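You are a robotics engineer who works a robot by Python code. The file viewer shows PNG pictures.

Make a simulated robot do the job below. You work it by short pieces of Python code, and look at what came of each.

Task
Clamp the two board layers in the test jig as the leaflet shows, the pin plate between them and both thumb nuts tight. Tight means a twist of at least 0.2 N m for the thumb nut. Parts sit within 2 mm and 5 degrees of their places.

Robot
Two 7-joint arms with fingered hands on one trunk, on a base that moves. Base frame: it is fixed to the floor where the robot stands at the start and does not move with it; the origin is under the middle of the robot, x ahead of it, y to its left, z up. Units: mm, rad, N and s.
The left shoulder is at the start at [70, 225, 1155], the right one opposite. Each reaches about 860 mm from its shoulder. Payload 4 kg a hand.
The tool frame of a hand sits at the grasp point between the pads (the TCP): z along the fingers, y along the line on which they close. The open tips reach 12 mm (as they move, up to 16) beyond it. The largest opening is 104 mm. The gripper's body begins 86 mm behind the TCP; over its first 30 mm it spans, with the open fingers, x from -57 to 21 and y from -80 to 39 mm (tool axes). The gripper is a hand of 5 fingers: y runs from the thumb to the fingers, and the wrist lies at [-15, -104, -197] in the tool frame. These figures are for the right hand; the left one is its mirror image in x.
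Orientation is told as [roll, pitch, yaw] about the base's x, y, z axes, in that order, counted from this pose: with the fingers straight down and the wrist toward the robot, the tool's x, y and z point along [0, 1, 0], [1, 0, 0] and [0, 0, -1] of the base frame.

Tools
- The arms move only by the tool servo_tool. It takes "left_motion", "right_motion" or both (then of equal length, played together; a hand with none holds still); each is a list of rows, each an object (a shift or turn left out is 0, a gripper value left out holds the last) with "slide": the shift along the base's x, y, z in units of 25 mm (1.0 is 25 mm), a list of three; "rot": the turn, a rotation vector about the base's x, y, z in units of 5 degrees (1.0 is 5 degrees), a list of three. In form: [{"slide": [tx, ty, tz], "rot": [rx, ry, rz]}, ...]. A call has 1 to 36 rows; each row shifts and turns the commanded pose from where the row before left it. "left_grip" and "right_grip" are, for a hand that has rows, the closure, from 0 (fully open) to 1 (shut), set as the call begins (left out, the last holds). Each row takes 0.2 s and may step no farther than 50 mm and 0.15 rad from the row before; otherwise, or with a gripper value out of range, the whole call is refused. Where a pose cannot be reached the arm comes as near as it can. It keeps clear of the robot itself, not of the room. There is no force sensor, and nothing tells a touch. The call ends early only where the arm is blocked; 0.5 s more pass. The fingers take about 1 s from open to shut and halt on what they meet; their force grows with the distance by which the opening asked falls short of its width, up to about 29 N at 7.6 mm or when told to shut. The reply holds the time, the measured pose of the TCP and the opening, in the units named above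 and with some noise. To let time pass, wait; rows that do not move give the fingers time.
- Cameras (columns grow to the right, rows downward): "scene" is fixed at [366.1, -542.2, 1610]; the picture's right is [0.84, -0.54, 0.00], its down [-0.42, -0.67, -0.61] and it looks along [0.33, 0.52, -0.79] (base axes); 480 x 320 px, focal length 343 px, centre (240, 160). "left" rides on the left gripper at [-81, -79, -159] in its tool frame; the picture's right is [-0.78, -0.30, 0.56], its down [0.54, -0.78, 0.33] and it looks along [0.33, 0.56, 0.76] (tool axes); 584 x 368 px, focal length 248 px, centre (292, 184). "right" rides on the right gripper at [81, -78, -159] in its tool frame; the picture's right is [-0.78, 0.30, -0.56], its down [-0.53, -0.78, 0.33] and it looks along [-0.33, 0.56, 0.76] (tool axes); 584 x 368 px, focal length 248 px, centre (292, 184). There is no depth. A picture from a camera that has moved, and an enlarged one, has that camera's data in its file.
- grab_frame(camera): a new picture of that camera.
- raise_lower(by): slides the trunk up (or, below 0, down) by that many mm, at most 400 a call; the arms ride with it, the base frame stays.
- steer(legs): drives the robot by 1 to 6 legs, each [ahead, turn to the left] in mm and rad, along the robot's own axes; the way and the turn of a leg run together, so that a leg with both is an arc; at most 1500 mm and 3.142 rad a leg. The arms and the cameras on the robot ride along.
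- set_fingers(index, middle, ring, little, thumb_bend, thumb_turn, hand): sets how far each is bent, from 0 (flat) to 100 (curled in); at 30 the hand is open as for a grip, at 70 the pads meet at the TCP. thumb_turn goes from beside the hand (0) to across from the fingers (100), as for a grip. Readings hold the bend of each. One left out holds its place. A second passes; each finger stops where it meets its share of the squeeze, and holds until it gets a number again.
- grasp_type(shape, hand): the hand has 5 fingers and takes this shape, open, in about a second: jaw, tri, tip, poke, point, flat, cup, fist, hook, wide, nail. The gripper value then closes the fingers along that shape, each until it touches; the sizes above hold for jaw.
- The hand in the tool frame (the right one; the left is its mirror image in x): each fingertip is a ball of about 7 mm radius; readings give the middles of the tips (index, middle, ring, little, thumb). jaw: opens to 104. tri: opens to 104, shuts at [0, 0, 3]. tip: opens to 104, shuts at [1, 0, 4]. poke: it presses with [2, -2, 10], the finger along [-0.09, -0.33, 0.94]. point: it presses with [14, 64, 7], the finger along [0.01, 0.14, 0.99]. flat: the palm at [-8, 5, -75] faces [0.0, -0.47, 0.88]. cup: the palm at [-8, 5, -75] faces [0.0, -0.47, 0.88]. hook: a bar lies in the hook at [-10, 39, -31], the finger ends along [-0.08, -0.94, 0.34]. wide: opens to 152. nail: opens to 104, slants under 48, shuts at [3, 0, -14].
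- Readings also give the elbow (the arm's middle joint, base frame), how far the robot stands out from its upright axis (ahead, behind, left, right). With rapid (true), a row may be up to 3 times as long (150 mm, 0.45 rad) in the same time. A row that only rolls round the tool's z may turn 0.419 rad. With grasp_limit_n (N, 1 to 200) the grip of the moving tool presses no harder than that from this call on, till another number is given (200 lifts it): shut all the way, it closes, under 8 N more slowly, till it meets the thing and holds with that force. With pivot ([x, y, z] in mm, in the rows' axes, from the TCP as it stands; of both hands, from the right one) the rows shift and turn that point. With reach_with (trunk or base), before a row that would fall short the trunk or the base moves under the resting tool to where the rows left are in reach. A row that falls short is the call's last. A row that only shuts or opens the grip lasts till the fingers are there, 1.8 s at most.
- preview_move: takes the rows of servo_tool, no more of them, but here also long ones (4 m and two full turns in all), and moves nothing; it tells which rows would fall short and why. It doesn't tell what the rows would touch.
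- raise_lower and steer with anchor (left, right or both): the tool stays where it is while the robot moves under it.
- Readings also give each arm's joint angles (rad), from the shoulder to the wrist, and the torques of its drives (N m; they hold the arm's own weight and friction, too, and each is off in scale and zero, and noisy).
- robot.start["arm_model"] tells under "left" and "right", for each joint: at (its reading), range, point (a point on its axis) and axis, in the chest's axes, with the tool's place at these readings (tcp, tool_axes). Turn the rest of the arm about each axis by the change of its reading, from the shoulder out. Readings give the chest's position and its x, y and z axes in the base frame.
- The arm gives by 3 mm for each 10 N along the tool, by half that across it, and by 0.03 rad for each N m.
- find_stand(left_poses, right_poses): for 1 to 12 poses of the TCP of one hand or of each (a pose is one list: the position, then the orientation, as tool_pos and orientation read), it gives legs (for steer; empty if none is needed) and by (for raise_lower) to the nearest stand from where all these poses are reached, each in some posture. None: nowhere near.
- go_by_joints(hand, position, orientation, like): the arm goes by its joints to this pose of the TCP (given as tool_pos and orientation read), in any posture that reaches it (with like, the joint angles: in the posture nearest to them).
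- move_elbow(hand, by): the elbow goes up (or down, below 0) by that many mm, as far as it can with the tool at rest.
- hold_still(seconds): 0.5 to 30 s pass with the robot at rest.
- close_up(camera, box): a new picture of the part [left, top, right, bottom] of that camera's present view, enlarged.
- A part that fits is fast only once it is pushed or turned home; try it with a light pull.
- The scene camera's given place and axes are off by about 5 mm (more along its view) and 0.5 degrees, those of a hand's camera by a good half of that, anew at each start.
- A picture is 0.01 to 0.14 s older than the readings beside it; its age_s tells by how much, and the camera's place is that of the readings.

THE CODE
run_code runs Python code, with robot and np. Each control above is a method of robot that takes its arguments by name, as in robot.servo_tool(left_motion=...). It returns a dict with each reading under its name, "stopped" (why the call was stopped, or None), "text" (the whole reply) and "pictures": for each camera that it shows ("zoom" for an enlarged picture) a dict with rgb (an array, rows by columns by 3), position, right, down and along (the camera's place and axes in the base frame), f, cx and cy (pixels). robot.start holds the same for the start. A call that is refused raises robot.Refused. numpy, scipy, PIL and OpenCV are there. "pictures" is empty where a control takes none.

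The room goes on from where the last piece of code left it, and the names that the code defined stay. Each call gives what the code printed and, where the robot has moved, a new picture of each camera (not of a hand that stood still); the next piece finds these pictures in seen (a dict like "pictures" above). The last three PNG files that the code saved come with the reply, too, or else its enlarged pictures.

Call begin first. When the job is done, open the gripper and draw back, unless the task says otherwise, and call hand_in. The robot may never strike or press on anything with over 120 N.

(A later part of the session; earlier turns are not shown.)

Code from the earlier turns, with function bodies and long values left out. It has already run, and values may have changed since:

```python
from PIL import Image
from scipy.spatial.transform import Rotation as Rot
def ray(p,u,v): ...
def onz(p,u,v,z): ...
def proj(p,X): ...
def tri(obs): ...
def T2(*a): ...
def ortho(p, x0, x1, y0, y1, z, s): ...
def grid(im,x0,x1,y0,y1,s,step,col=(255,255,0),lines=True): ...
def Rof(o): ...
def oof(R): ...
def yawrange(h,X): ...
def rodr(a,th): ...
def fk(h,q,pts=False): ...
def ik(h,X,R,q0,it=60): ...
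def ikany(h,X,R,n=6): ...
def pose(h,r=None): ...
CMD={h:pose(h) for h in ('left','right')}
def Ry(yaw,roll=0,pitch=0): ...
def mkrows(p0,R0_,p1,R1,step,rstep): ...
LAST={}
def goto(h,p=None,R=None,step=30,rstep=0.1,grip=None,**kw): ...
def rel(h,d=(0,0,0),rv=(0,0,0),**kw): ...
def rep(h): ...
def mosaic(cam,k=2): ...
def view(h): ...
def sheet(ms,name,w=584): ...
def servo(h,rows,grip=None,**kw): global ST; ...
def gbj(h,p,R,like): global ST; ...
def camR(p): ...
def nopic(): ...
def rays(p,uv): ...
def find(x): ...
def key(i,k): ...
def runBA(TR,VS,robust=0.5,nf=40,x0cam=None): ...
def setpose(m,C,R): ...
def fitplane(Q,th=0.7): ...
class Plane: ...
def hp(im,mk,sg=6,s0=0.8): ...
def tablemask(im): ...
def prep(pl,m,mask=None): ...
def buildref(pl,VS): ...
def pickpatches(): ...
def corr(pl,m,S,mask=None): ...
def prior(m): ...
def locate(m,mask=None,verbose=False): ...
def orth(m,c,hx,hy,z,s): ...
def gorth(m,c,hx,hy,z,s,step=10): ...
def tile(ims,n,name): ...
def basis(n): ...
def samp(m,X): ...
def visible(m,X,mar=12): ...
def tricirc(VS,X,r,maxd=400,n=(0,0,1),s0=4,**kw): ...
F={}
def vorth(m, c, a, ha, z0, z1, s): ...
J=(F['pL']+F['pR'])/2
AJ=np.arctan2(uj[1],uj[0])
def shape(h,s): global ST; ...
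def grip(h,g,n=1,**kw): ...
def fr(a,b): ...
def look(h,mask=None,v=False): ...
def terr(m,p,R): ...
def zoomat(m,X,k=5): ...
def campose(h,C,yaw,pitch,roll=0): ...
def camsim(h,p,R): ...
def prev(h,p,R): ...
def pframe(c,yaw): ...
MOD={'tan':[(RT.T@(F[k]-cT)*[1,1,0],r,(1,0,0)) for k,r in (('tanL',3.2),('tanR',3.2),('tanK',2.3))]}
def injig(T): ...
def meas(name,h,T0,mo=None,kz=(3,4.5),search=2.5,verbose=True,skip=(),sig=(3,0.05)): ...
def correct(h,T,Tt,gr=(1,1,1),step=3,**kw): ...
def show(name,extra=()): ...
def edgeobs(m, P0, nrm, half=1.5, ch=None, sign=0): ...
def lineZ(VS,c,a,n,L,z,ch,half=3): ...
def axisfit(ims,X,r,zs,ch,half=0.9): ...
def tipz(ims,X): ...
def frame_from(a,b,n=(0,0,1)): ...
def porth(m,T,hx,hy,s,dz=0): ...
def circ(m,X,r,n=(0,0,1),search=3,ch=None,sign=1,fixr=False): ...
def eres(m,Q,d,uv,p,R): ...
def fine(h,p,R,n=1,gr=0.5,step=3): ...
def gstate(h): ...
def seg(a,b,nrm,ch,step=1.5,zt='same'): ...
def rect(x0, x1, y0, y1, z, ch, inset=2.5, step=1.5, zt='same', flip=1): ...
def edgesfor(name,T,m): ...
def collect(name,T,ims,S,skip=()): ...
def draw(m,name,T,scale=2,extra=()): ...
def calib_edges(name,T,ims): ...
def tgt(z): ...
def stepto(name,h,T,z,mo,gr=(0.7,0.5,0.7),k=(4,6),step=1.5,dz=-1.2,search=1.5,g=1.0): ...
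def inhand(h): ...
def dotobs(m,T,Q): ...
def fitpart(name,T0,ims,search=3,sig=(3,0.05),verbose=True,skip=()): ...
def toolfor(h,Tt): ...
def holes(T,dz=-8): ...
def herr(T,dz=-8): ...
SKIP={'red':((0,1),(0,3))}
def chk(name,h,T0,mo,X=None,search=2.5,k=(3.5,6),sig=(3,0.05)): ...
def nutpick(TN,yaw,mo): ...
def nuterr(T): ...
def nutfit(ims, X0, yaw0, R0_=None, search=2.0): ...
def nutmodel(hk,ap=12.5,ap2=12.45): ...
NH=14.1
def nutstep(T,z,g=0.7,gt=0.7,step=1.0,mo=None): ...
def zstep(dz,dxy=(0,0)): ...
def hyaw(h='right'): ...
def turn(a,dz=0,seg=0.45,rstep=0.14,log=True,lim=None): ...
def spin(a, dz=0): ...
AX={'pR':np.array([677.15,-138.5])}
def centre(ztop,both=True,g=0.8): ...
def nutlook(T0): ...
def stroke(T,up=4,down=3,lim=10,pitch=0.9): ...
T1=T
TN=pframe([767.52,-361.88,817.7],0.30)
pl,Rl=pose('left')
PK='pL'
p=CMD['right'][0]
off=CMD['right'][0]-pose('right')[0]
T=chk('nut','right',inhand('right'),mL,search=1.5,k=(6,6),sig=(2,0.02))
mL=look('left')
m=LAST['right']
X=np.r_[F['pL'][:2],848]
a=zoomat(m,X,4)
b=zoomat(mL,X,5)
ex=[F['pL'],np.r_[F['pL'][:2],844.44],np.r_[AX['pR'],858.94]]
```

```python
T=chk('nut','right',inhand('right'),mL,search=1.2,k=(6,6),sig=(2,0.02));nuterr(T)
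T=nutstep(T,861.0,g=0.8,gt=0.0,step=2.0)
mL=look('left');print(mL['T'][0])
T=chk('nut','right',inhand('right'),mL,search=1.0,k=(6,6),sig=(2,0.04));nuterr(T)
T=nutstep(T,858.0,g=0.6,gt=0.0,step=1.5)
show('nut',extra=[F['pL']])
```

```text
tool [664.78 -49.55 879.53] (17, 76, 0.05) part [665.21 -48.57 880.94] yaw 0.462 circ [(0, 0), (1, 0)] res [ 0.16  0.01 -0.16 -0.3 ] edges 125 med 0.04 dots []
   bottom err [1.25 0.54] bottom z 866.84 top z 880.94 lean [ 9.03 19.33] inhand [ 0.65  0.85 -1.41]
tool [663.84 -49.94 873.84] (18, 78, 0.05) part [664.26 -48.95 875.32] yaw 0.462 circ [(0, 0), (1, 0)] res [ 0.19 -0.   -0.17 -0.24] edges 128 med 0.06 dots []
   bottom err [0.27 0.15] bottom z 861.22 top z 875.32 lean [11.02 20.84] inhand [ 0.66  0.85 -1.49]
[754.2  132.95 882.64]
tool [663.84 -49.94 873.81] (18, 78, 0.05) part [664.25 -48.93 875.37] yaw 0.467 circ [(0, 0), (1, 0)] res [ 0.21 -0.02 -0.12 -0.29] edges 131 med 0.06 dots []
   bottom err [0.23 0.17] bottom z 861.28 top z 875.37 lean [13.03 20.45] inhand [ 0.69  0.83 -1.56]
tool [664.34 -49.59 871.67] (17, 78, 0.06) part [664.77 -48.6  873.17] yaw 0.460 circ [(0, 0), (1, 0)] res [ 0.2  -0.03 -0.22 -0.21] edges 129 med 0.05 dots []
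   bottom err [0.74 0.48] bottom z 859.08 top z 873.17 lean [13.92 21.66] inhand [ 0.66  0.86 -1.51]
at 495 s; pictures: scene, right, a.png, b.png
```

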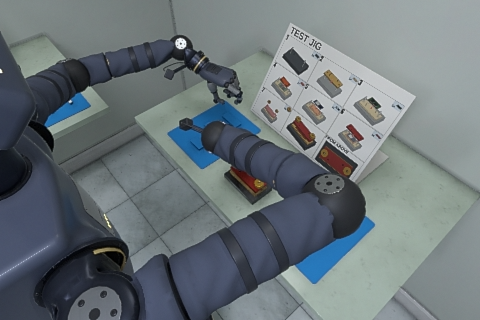

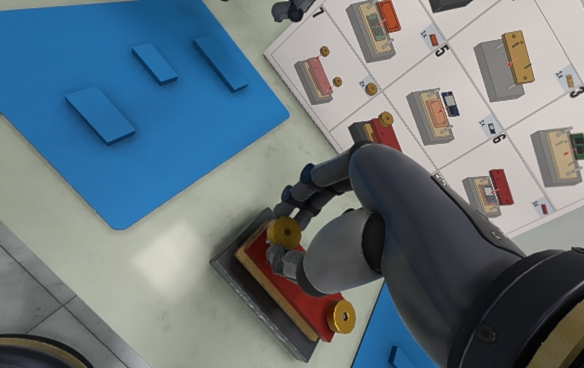

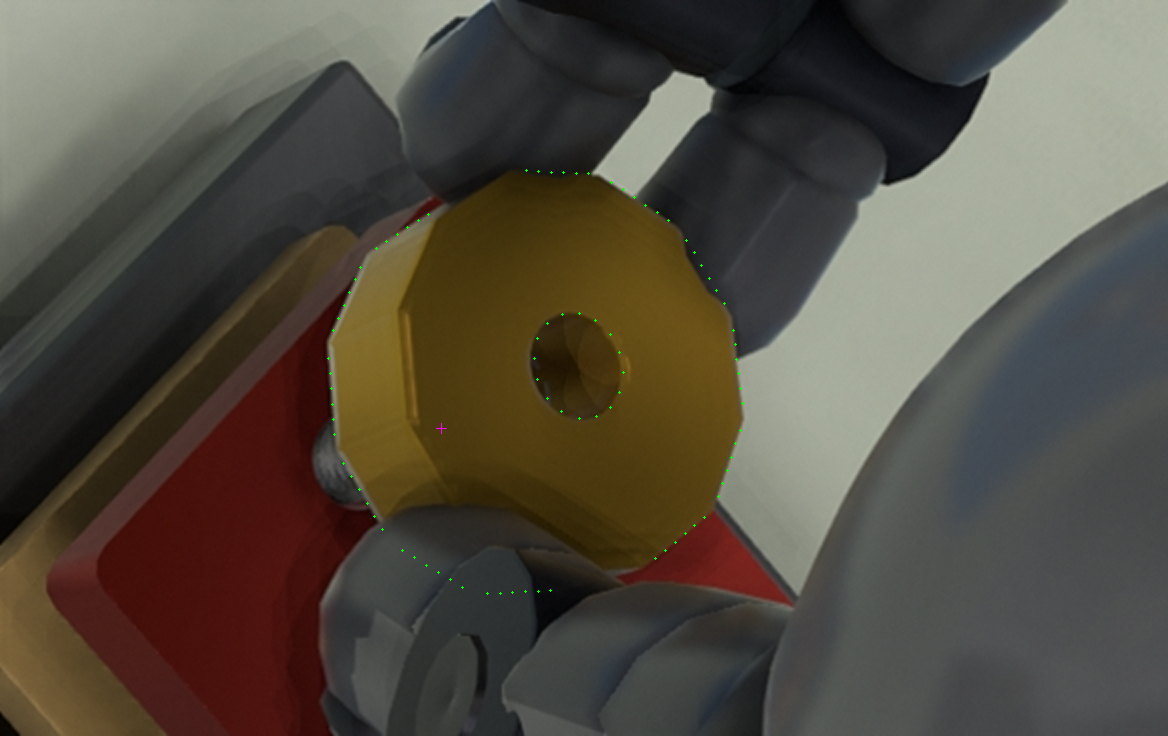

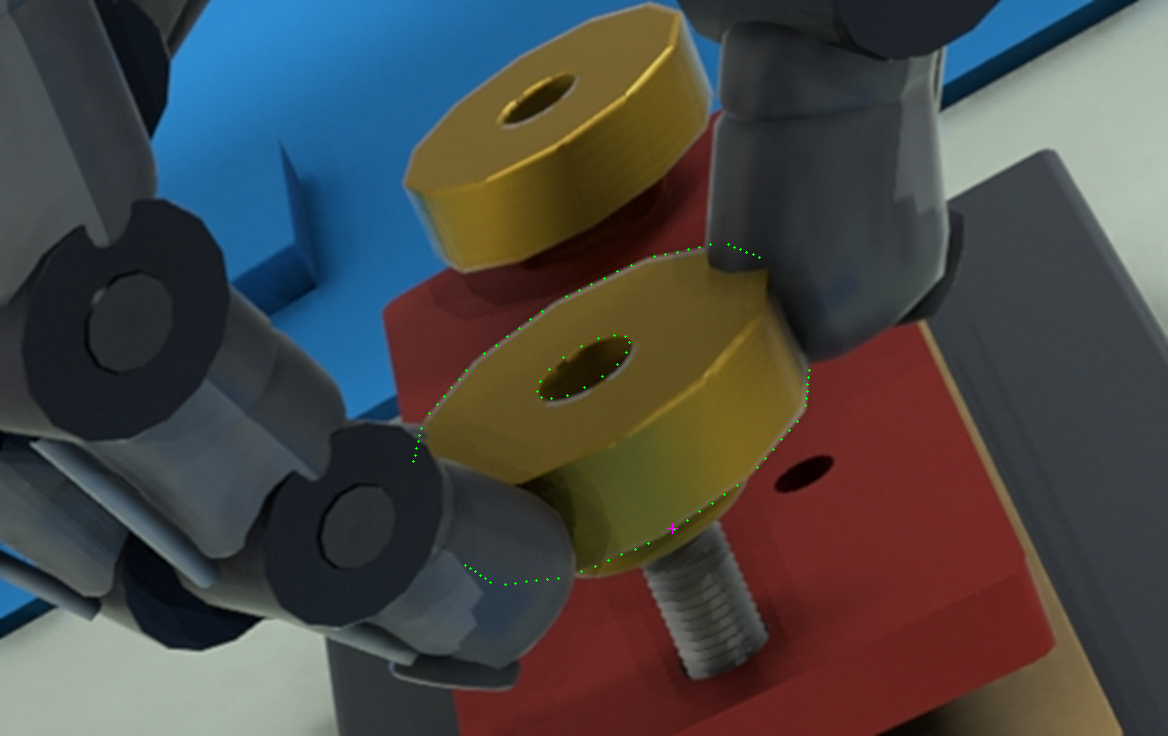

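```python
def unbias(T):
    n=T[1][:,2];nt=n-np.array([0.007,-0.026,0]);nt/=np.linalg.norm(nt)
    return (T[0],Rot.from_rotvec(np.cross(n,nt)).as_matrix()@T[1])
def terr2(T):
    U=unbias(T);b=U[0]+U[1]@[0,0,-NH];print('   TRUE bottom err',b[:2]-AX[PK],'z %.2f'%b[2],'lean',U[1][:2,2]*1000)
T=nutstep(unbias(T),858.0,g=0.7,gt=0.8,step=1.0);terr2(T)
T=nutstep(unbias(T),857.0,g=0.6,gt=0.3,step=1.0);terr2(T)
show('nut',extra=[F['pL']])
```

```text
tool [663.55 -50.14 870.08] (18, 77, 0.05) part [663.95 -49.52 871.41] yaw 0.458 circ [(0, 0), (1, 0)] res [ 0.13  0.05 -0.21 -0.27] edges 134 med 0.04 dots []
   bottom err [0.04 0.21] bottom z 857.32 top z 871.41 lean [  4.25 -24.38] inhand [ 0.39  0.67 -1.31]
   TRUE bottom err [ 0.17 -0.04] z 857.31 lean [-2.75  1.62]
tool [663.42 -49.99 870.15] (18, 77, 0.05) part [663.85 -49.35 871.55] yaw 0.454 circ [(0, 0), (1, 0)] res [ 0.18 -0.   -0.21 -0.21] edges 132 med 0.05 dots []
   bottom err [-0.1   0.36] bottom z 857.45 top z 871.55 lean [  7.53 -22.73] inhand [ 0.4   0.71 -1.38]
   TRUE bottom err [0.03 0.11] z 857.45 lean [0.53 3.27]
at 496 s; pictures: scene, a.png, b.png
```

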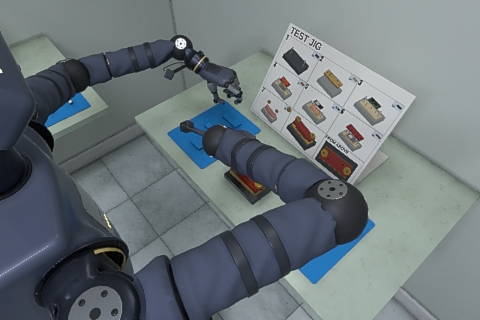

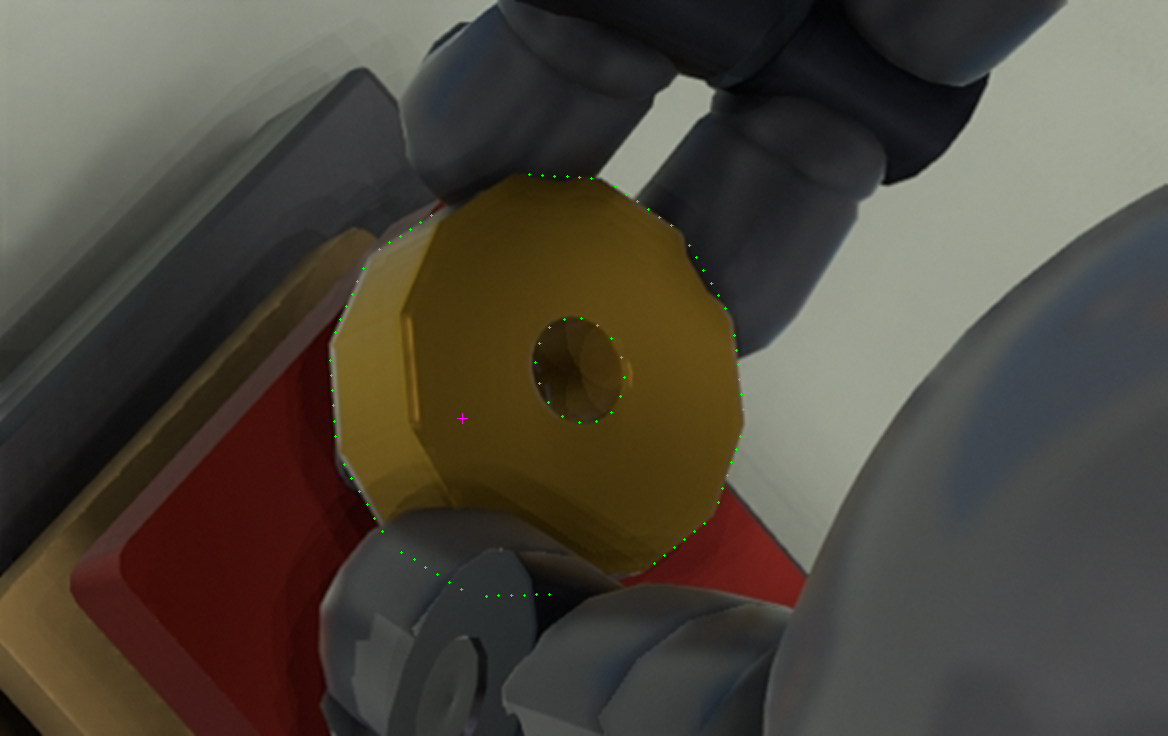

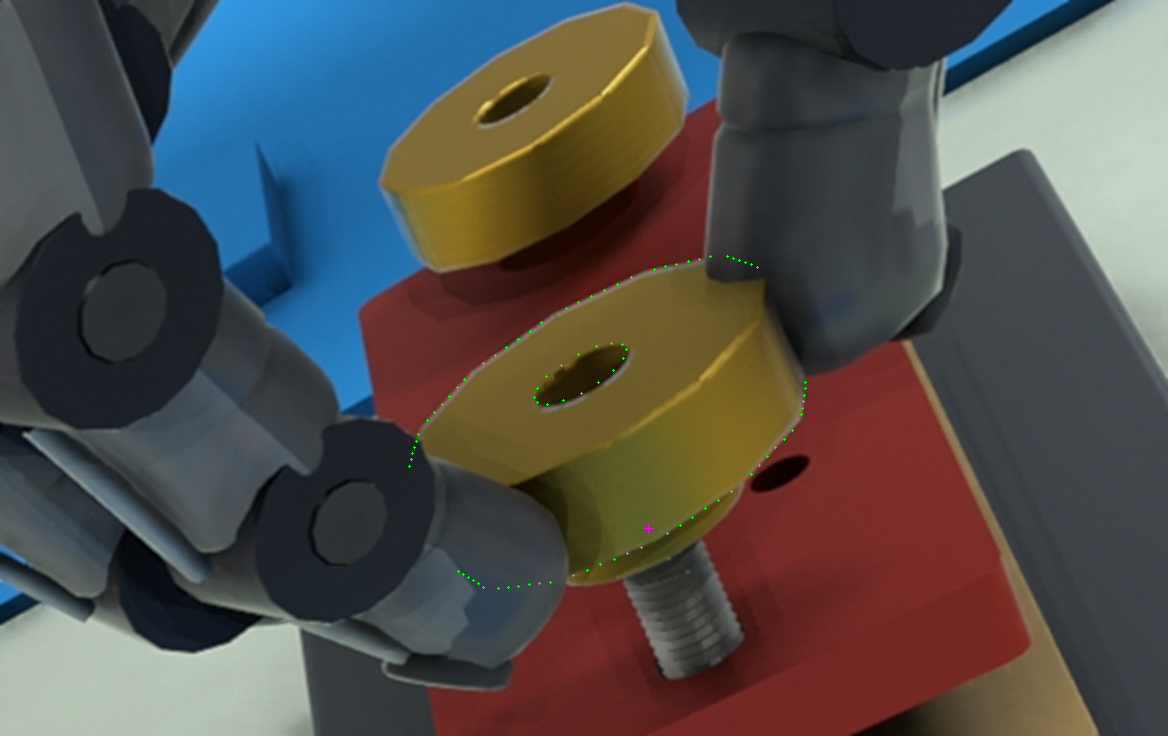

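```python
zc0=CMD['right'][0][2]-(T[0][2]-NH)
for dz in (-1.5,-1.5,-2,-2,-1.5,-1,-1):
    U=unbias(T);b=U[0]+U[1]@[0,0,-NH];e=(AX[PK]-b[:2])*0.4
    T=zstep(dz,e);terr2(T)
    lag=(T[0][2]-NH)+zc0-CMD['right'][0][2];print('   LAG %.2f'%lag)
    if lag>1.7: break
show('nut')
```

```text
tool [663.35 -50.92 868.64] (15, 77, 0.05) part [663.78 -50.27 869.99] yaw 0.458 circ [(0, 0), (1, 0)] res [ 0.15  0.01 -0.17 -0.26] edges 132 med 0.04 dots []
   bottom err [-0.14 -0.57] bottom z 855.89 top z 869.99 lean [  5.67 -21.87] inhand [ 0.4   0.72 -1.32]
   cmd [661.56 -51.82 864.15] meas [663.8 -50.8 869.5] tq [18.12, -0.64, 8.99, -1.06, -0.52, 0.08, 0.13]
   TRUE bottom err [-0.01 -0.82] z 855.89 lean [-1.33  4.12]
   LAG -0.06
tool [663.   -50.08 866.95] (16, 75, 0.06) part [663.31 -49.42 868.52] yaw 0.466 circ [(0, 0), (1, 0)] res [ 0.17  0.02 -0.15 -0.29] edges 132 med 0.04 dots []
   bottom err [-0.61  0.32] bottom z 854.42 top z 868.52 lean [  5.5  -25.17] inhand [ 0.47  0.62 -1.55]
   cmd [661.57 -51.49 862.65] meas [663.  -50.5 866.5] tq [18.36, -0.16, 8.87, -1.04, -0.61, 0.09, 0.16]
   TRUE bottom err [-0.48  0.07] z 854.42 lean [-1.5   0.83]
   LAG -0.03
tool [663.06 -50.53 864.62] (16, 72, 0.06) part [663.44 -49.87 866.1 ] yaw 0.464 circ [(0, 0), (1, 0)] res [ 0.17  0.01 -0.2  -0.25] edges 132 med 0.04 dots []
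   bottom err [-0.48 -0.14] bottom z 852.01 top z 866.10 lean [  5.96 -23.93] inhand [ 0.44  0.68 -1.47]
   cmd [661.76 -51.52 860.65] meas [663.4 -50.2 864.1] tq [18.24, -0.36, 8.74, -1.09, -0.61, 0.09, 0.17]
   TRUE bottom err [-0.36 -0.39] z 852.00 lean [-1.04  2.07]
   LAG -0.44
tool [663.45 -50.29 862.98] (14, 74, 0.06) part [663.8  -49.62 864.51] yaw 0.465 circ [(0, 0), (1, 0)] res [ 0.17  0.01 -0.19 -0.27] edges 133 med 0.04 dots []
   bottom err [-0.09  0.13] bottom z 850.41 top z 864.51 lean [  3.5 -25.6] inhand [ 0.46  0.66 -1.5 ]
   cmd [661.9  -51.36 858.65] meas [664.  -50.  862.8] tq [18.43, -0.64, 8.81, -0.95, -0.61, 0.07, 0.22]
   TRUE bottom err [ 0.04 -0.11] z 850.41 lean [-3.5  0.4]
   LAG -0.04
tool [663.52 -49.95 860.64] (15, 74, 0.06) part [663.82 -49.43 862.18] yaw 0.469 circ [(0, 0), (1, 0)] res [ 0.14  0.05 -0.26 -0.2 ] edges 137 med 0.04 dots []
   bottom err [-0.07  0.12] bottom z 848.08 top z 862.18 lean [  3.82 -11.82] inhand [ 0.35  0.54 -1.52]
   cmd [661.88 -51.32 857.15] meas [662.4 -49.7 859.5] tq [18.32, -1.0, 9.42, -0.83, -0.56, 0.16, 0.23]
   TRUE bottom err [ 0.05 -0.12] z 848.08 lean [-3.18 14.18]
   LAG -0.86
tool [663.52 -50.   860.66] (16, 74, 0.06) part [663.99 -49.48 861.98] yaw 0.466 circ [(0, 0), (1, 0)] res [ 0.14  0.01 -0.22 -0.21] edges 137 med 0.05 dots []
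   bottom err [0.08 0.05] bottom z 847.88 top z 861.98 lean [  5.07 -10.34] inhand [ 0.26  0.68 -1.3 ]
   cmd [661.86 -51.27 856.15] meas [662.4 -49.7 859.5] tq [18.31, -0.18, 9.07, -0.87, -0.55, 0.14, 0.2]
   TRUE bottom err [ 0.2 -0.2] z 847.89 lean [-1.92 15.66]
   LAG -0.06
tool [663.55 -50.   860.37] (16, 74, 0.06) part [664.07 -49.51 861.9 ] yaw 0.472 circ [(0, 0), (1, 0)] res [ 0.18 -0.   -0.15 -0.25] edges 135 med 0.05 dots []
   bottom err [0.19 0.05] bottom z 847.80 top z 861.90 lean [  2.87 -12.35] inhand [ 0.22  0.72 -1.51]
   cmd [661.78 -51.19 855.15] meas [662.4 -49.7 859.2] tq [17.67, -0.14, 8.18, -0.97, -0.43, 0.12, 0.17]
   TRUE bottom err [ 0.32 -0.2 ] z 847.80 lean [-4.12 13.65]
   LAG 0.85
at 501 s; pictures: scene, right, a.png, b.png
```

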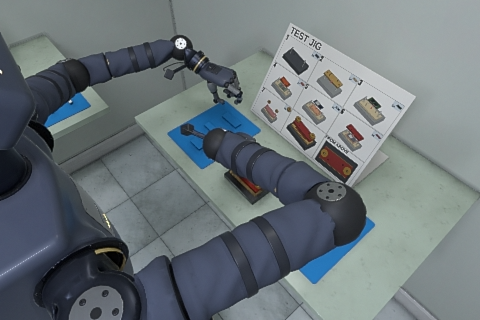

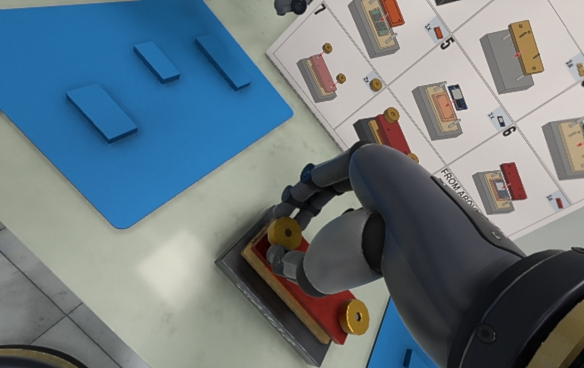

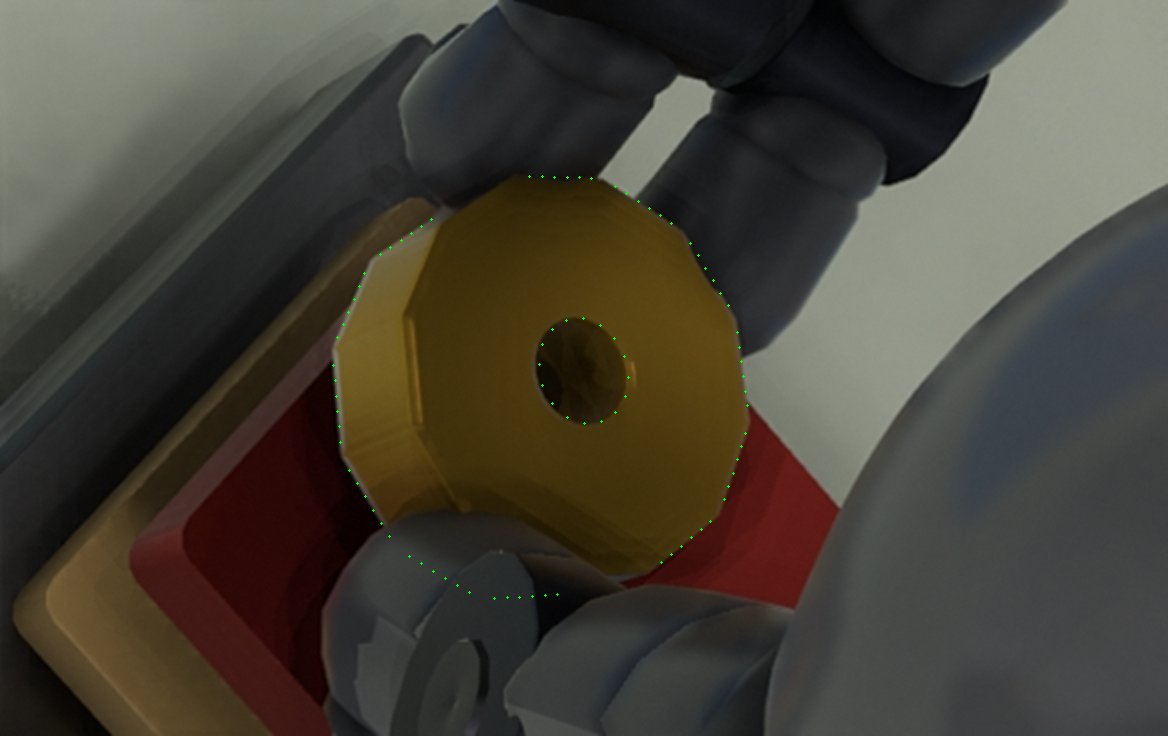

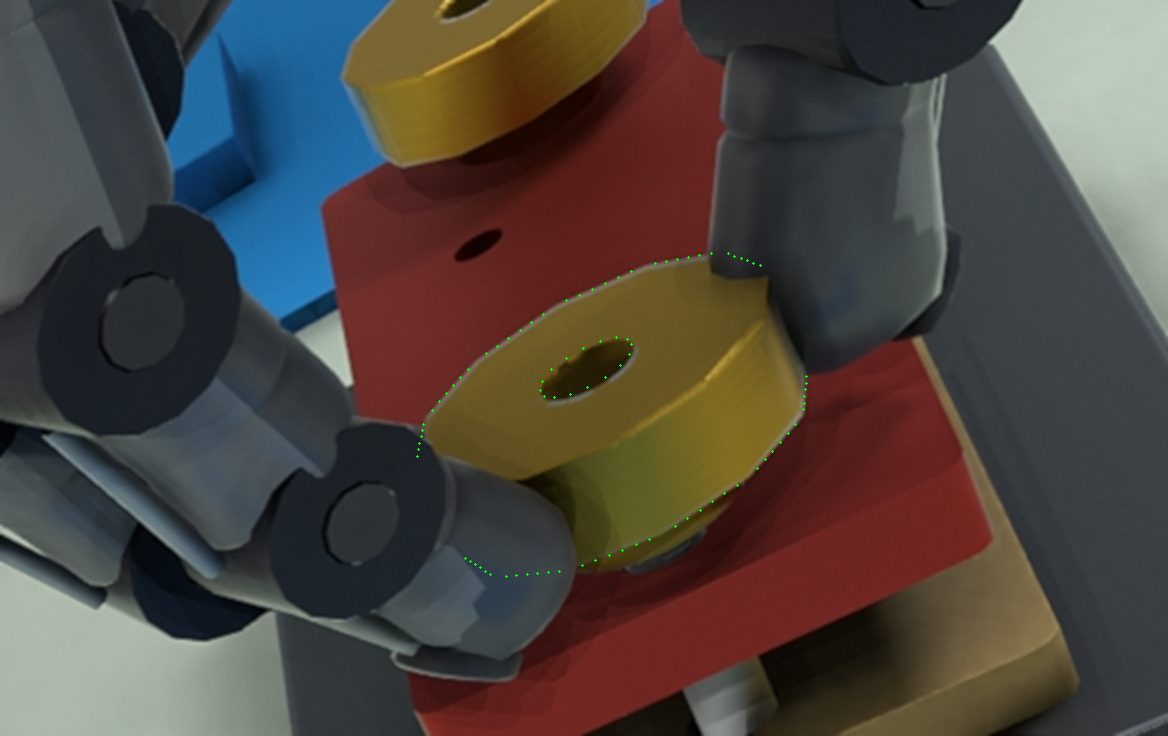

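```python
r=robot.preview_move(right_motion=[{'rot':[0,0,-0.13/np.radians(5)]}]*12);print(r['text'][:300])
assert 'every row is in reach' in r['text']
tq=turn(-1.55,-0.3,seg=0.4)
rel('right',[0,0,1.0],step=1.5)
grip('right',0.66)
y0=hyaw();goto('right',None,Ry(y0),rstep=0.03)
spin(np.pi/2)
mL=look('left');print(mL['T'][0])
T=nutlook((np.r_[AX[PK],861.6],np.eye(3)));show('nut')
```

```text
every row is in reach
right fingertips at the last pose, as now bent (base frame): [[678.0, -58.0, 856.0], [662.0, -66.0, 855.0], [637.0, -58.0, 924.0], [626.0, -63.0, 928.0], [656.0, -34.0, 856.0]]
  yaw 0.11 lag -0.003 tq7 0.24 tq56 [-0.56, -0.14] pos [662.2 -49.5 859.2] w 16.6
  yaw -0.28 lag -0.003 tq7 0.22 tq56 [-0.37, -0.2] pos [663.  -49.5 860.2] w 16.3
  yaw -0.66 lag -0.003 tq7 0.22 tq56 [-0.31, -0.25] pos [662.9 -49.8 860. ] w 16.9
  yaw -1.05 lag -0.006 tq7 0.21 tq56 [-0.17, -0.31] pos [662.9 -49.6 860. ] w 16.2
[754.27 133.   882.38]
NUT [663.83 -49.44 861.99] gap 3.45 yaw-hand 0.004 lean [  2.7  -12.55] tool [662.84 -49.6  859.62] circ [(0, 0), (1, 0)] res [ 0.17  0.03 -0.13 -0.3 ] edges 143 med 0.03 dots []
at 509 s; pictures: scene, right, a.png, b.png
```

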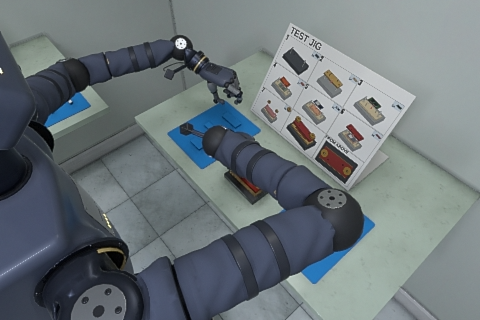

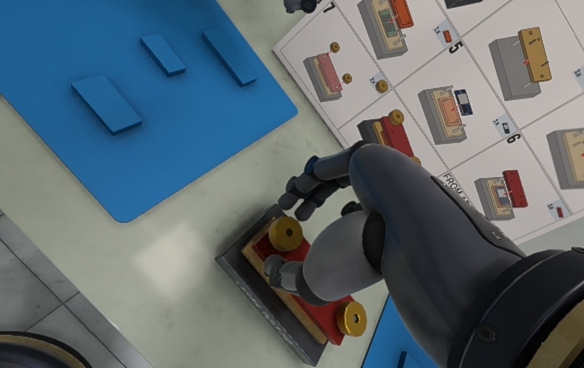

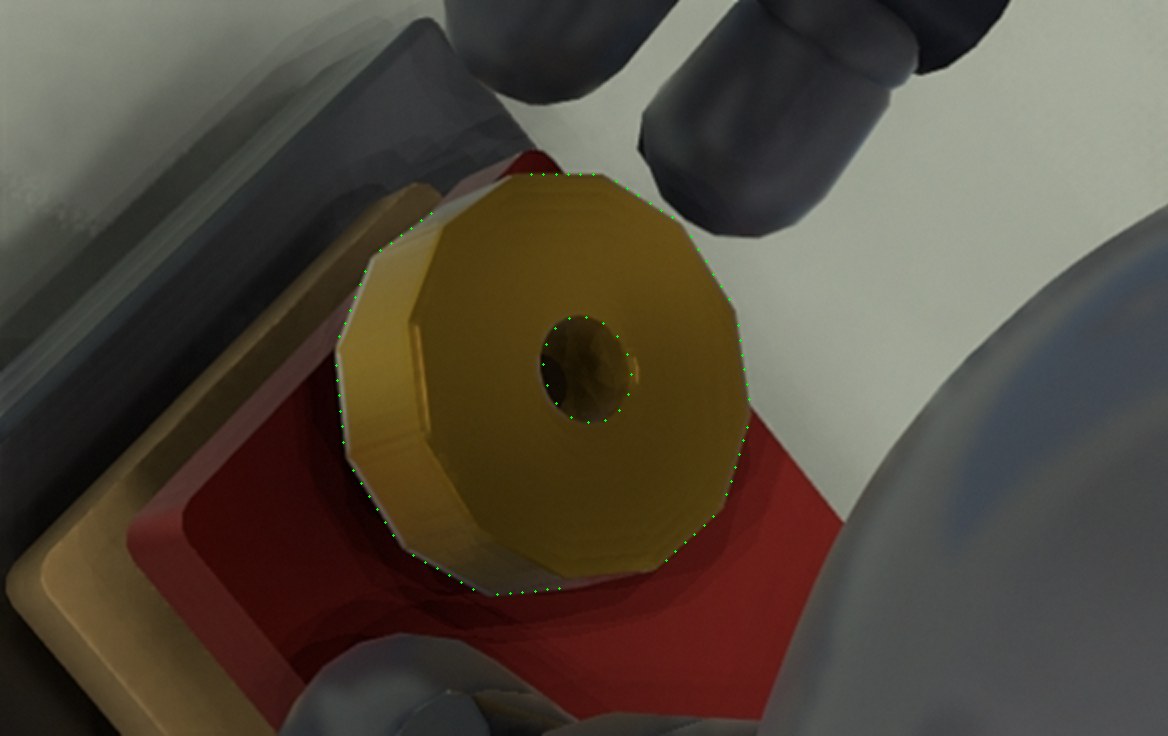

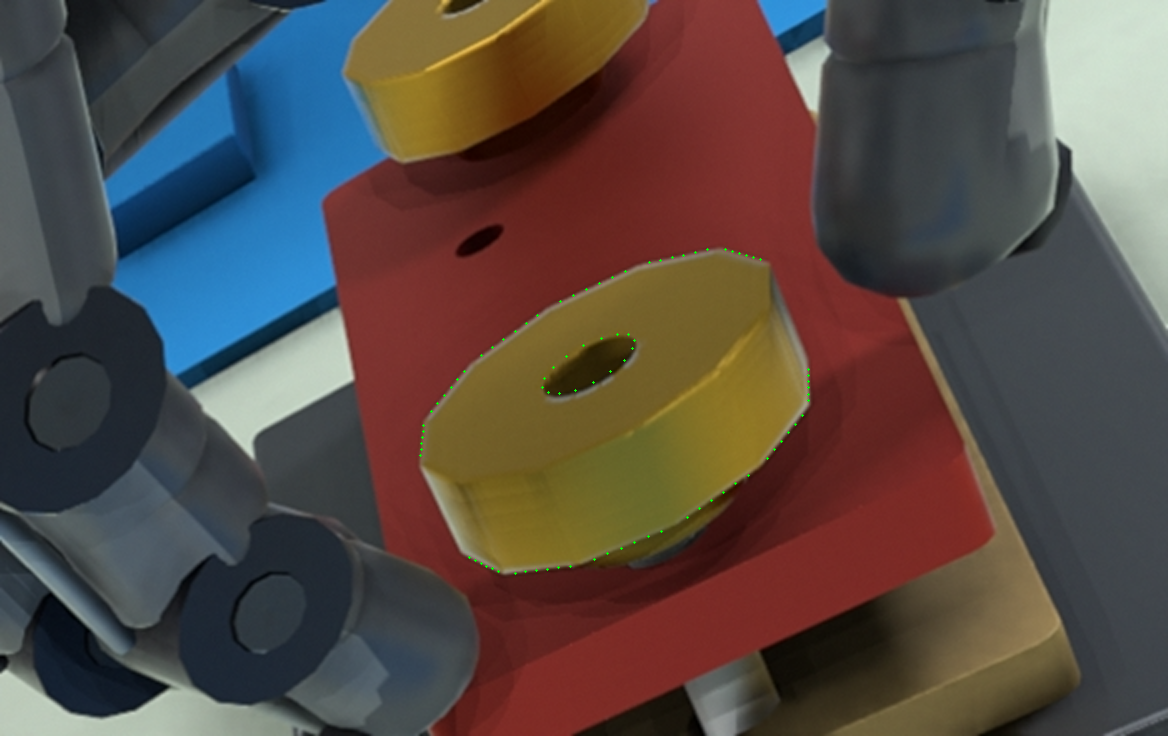

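```python
r=robot.preview_move(right_motion=[{'rot':[0,0,0.13/np.radians(5)]}]*17);print(r['text'][:100])
assert 'every row is in reach' in r['text']
T=stroke(T,pitch=1.0)
T=stroke(T,pitch=1.0)
show('nut')
```

```text
every row is in reach
right fingertips at the last pose, as now bent (base frame): [[637.0, -48.0, 8
   centre yaw 0.52 err [0.96 0.04 2.04] (15, 71, 0.06)
   centre yaw 2.61 err [-0.31 -0.14 -0.26] (9, 0, 0.24)
   tq7 [0.21, 0.08, 0.15, 0.14, 0.1, 0.12, 0.18] w 16.9
NUT [664.04 -49.4  861.19] gap 2.65 yaw-hand 0.174 lean [18.72 -2.54] tool [663.5  -49.16 861.31] circ [(0, 0)] res [ 0.16 -0.04] edges 129 med 0.06 dots []
   centre yaw 0.52 err [ 0.29 -0.33 -0.35] (15, 76, 0.06)
   centre yaw 2.61 err [-0.98  0.24 -0.19] (9, 0, 0.2)
   tq7 [0.11, 0.13, 0.12, 0.09, 0.13, 0.07, 0.21] w 16.6
NUT [664.19 -49.49 860.18] gap 1.64 yaw-hand 0.210 lean [-5.36 -0.77] tool [663.54 -49.7  860.4 ] circ [(0, 0)] res [0.05 0.01] edges 133 med 0.08 dots []
at 543 s; pictures: scene, a.png, b.png
```

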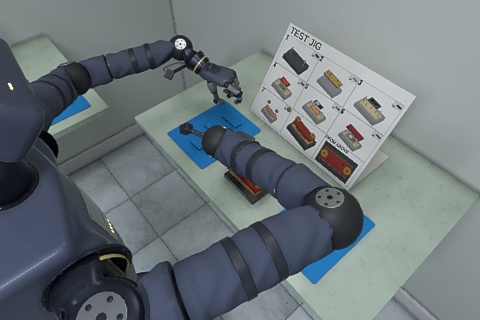

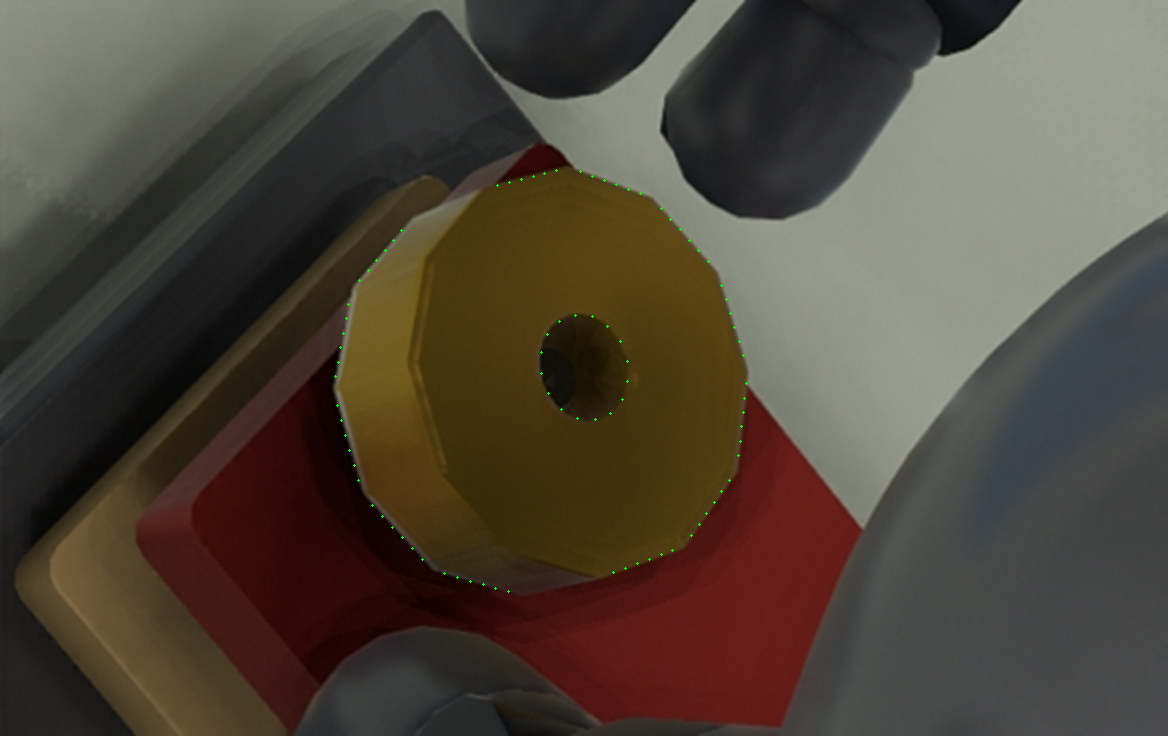

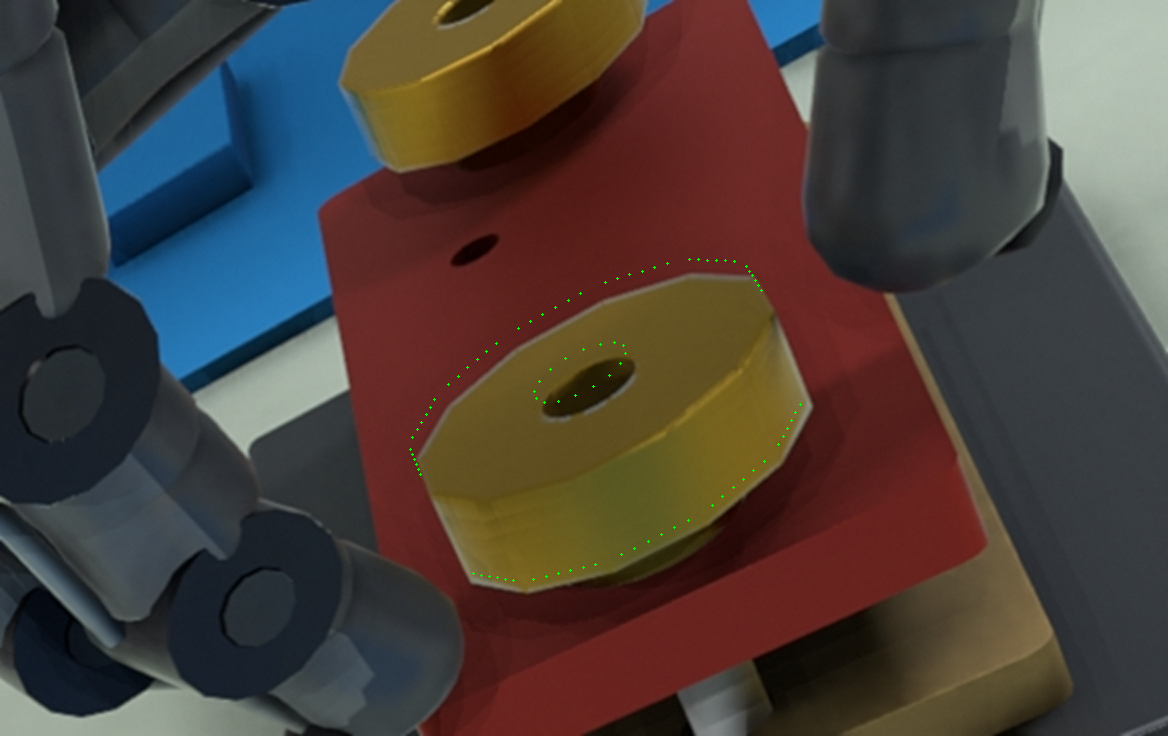

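```python
_nutlook=nutlook
def nutlook(T0):
    global mL
    mL=look('left');return _nutlook(T0)
T=nutlook(T)
T=stroke(T,pitch=1.0)
show('nut')
```

```text
NUT [663.84 -49.4  860.88] gap 2.34 yaw-hand 0.203 lean [  3.23 -13.4 ] tool [663.53 -49.68 860.44] circ [(0, 0), (1, 0)] res [ 0.17  0.02 -0.14 -0.3 ] edges 144 med 0.03 dots []
   centre yaw 0.52 err [0.29 0.2  0.11] (15, 74, 0.06)
   centre yaw 2.61 err [-0.24  0.38 -0.25] (11, 0, 0.25)
   tq7 [0.2, 0.1, 0.21, 0.09, 0.1, 0.13, 0.24] w 17.2
NUT [663.87 -49.42 860.3 ] gap 1.76 yaw-hand -0.148 lean [  2.3  -13.05] tool [663.65 -50.68 860.65] circ [(0, 0), (1, 0)] res [ 0.19  0.01 -0.13 -0.29] edges 140 med 0.03 dots []
at 561 s; pictures: scene, a.png, b.png
```

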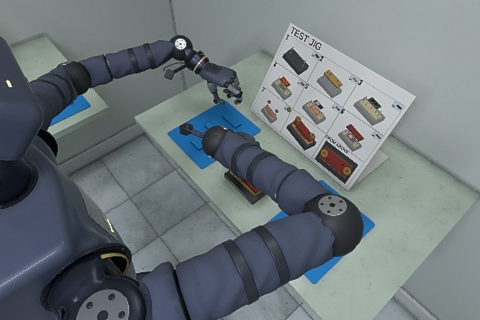

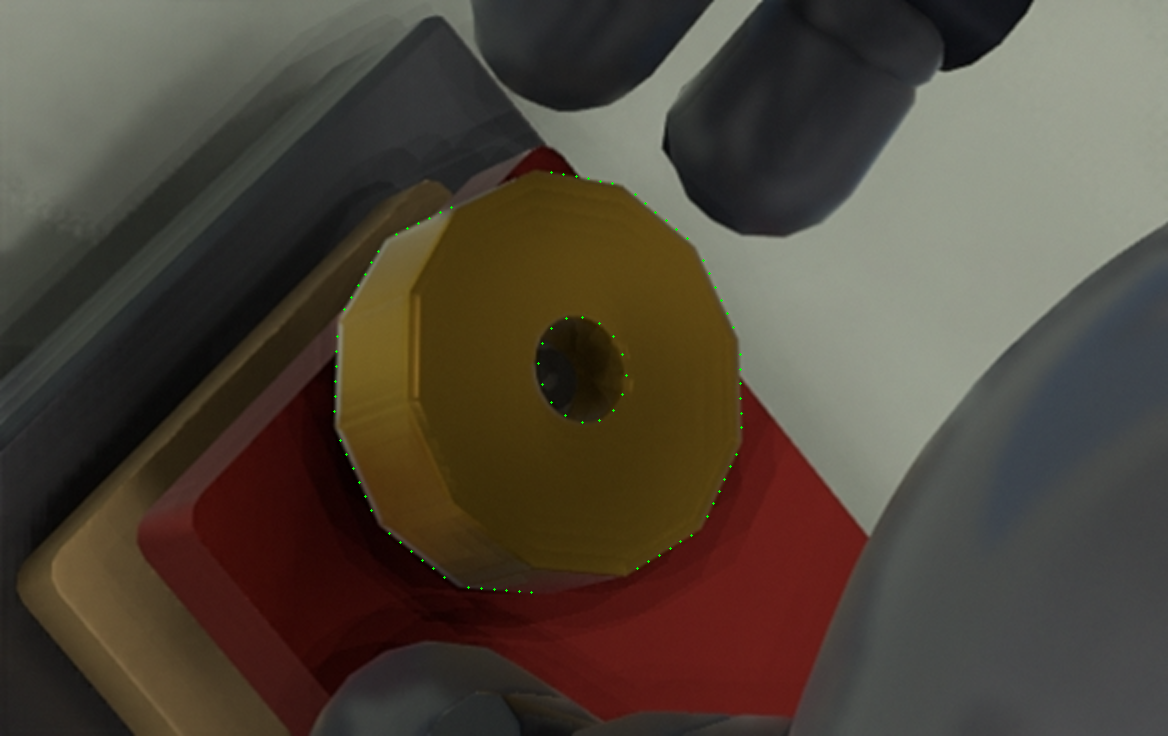

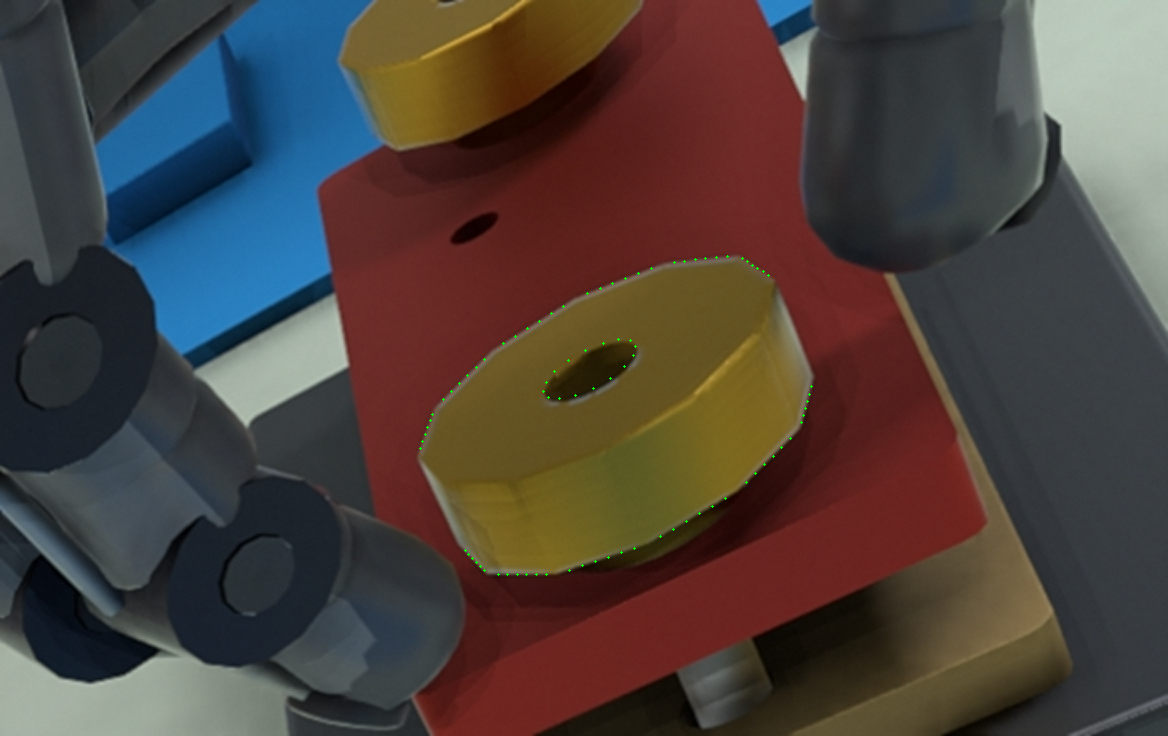

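```python
T=stroke(T,pitch=1.0)
T=stroke(T,pitch=1.0)
show('nut')
X=np.r_[AX['pR'],858.94];im=[zoomat(mL,X,6),zoomat(LAST['right'],X,6)]
print(fitpart('nut',T1,im,search=0.9,sig=(2,0.02))[0])
Image.fromarray(draw(LAST['ims'][1],'nut',T)).save('b.png')
```

```text
centre yaw 0.52 err [ 0.16  1.19 -0.63] (15, 75, 0.07)
   centre yaw 2.61 err [-0.54 -0.46 -0.78] (10, 0, 0.21)
   tq7 [0.25, 0.35, 0.33, 0.4, 0.21, 0.26, 0.12] w 16.4
NUT [663.87 -49.43 859.71] gap 1.17 yaw-hand -0.122 lean [  2.97 -12.17] tool [663.39 -49.79 859.71] circ [(0, 0), (1, 0)] res [ 0.19  0.01 -0.14 -0.28] edges 143 med 0.03 dots []
   centre yaw 0.52 err [ 0.4   0.27 -0.26] (15, 73, 0.06)
   centre yaw 2.61 err [-0.88 -1.18  0.03] (10, 0, 0.26)
STOPPED/SHORT right None [1.8  1.69 8.5 ] [-0.01  0.   -0.01]
['clock: 591.2', "right joints allow a turn about the tool's z of: [0.524, -2.269]", 'trunk travel left (down, up): [-625.0, 315.0]', 'robot x, y, heading: [184.6, -164.2, 0.14]', 'stands out: [660.0, 270.0, 544.0, 308.0]', 'chest position: [181.8, -160.8, 1131.1]', 'chest axes: [[0.9902, 0.1398, -0.0005], [-0.1399, 0.9902, -0.0004], [0.0005, 0.0005, 1.0]]']
not ok
   tq7 [0.24, 0.32, 0.2, 0.27, 0.25, 0.23, 0.35] w 18.6
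NUT [664.74 -49.04 859.11] gap 0.57 yaw-hand -0.105 lean [  2.38 -12.18] tool [662.92 -49.97 860.02] circ [(0, 0), (1, 0)] res [ 0.18  0.01 -0.13 -0.28] edges 143 med 0.02 dots []
nut circ [(1, 0)] res [0.27 0.05] edges 144 med 0.04 dots []
[ 676.77 -138.24  859.13]
at 595 s; pictures: scene, a.png, b.png
```

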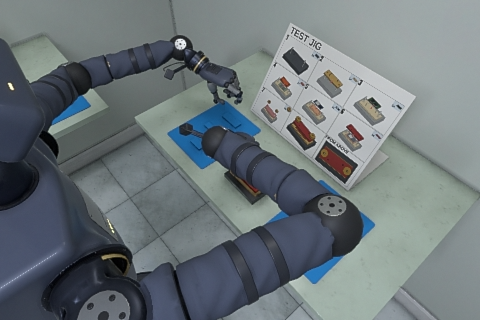

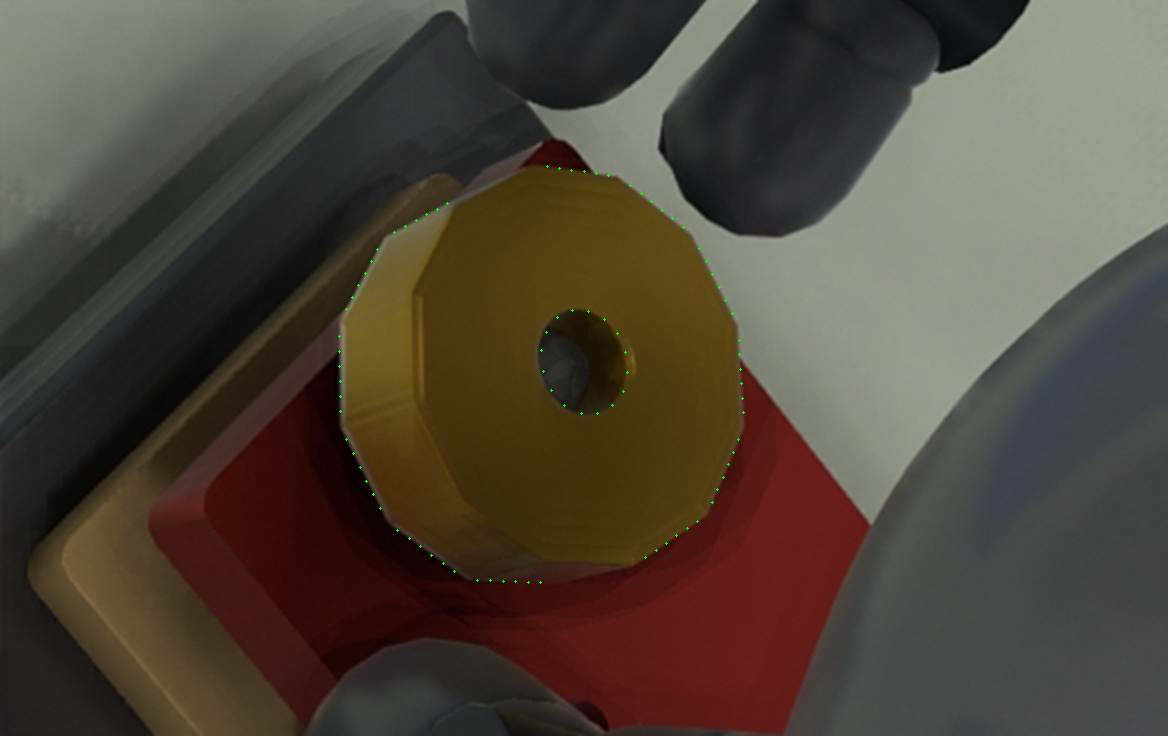

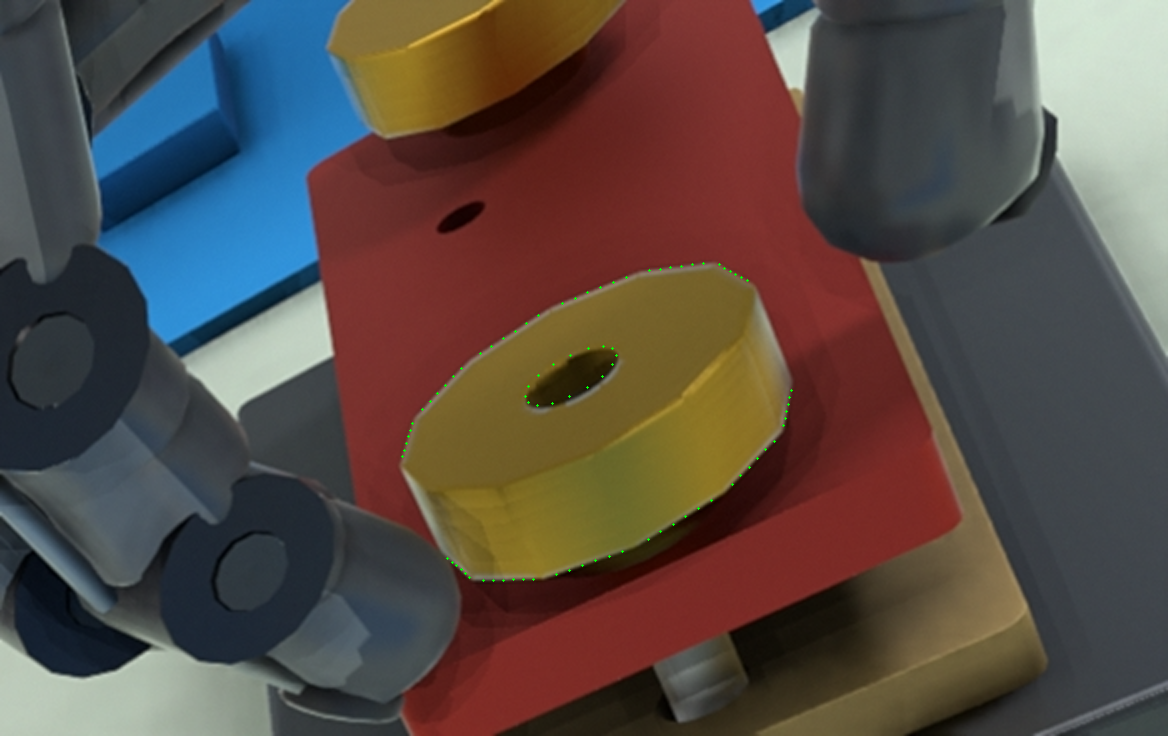

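```python
AX['pL']=T[0][:2].copy();AX['pR']=np.array([676.77,-138.24])
def sync(h):
    # re-base my bookkeeping on the located pose (rows are relative, so this moves nothing)
    CMD[h]=(LAST[h]['T'][0].copy(),CMD[h][1])
print(CMD['right'][1],LAST['right']['T'][1])
sync('right')
T=stroke(T,up=2,down=1,lim=7,pitch=1.0);sync('right');AX['pL']=T[0][:2].copy()
T=stroke(T,up=2,down=1,lim=7,pitch=1.0);sync('right');AX['pL']=T[0][:2].copy()
show('nut');T2=T
```

```text
[[-0.49  0.87  0.01]
 [ 0.87  0.49 -0.  ]
 [-0.    0.   -1.  ]] [[-0.49  0.87  0.01]
 [ 0.87  0.49 -0.  ]
 [-0.01  0.01 -1.  ]]
   centre yaw 0.51 err [ 1.81  0.91 -1.21] (15, 75, 0.07)
   centre yaw 1.56 err [-0.21  0.25  0.36] (44, 5, 0.19)
   tq7 [0.15, 0.29, 0.33] w 18.3
NUT [664.71 -48.99 858.88] gap 0.34 yaw-hand -0.012 lean [  2.   -12.28] tool [664.23 -48.88 858.89] circ [(0, 0), (1, 0)] res [ 0.16  0.03 -0.15 -0.29] edges 144 med 0.03 dots []
   centre yaw 0.51 err [ 0.48 -0.07 -0.22] (15, 71, 0.06)
   centre yaw 1.56 err [-0.52 -0.09  0.36] (41, 5, 0.19)
   tq7 [0.18, 0.23, 0.24] w 18.3
NUT [664.7  -48.96 858.69] gap 0.15 yaw-hand 0.124 lean [  4.94 -11.77] tool [663.76 -49.23 858.9 ] circ [(0, 0), (1, 0)] res [ 0.18  0.01 -0.16 -0.29] edges 144 med 0.03 dots []
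at 616 s; pictures: scene, a.png, b.png
```

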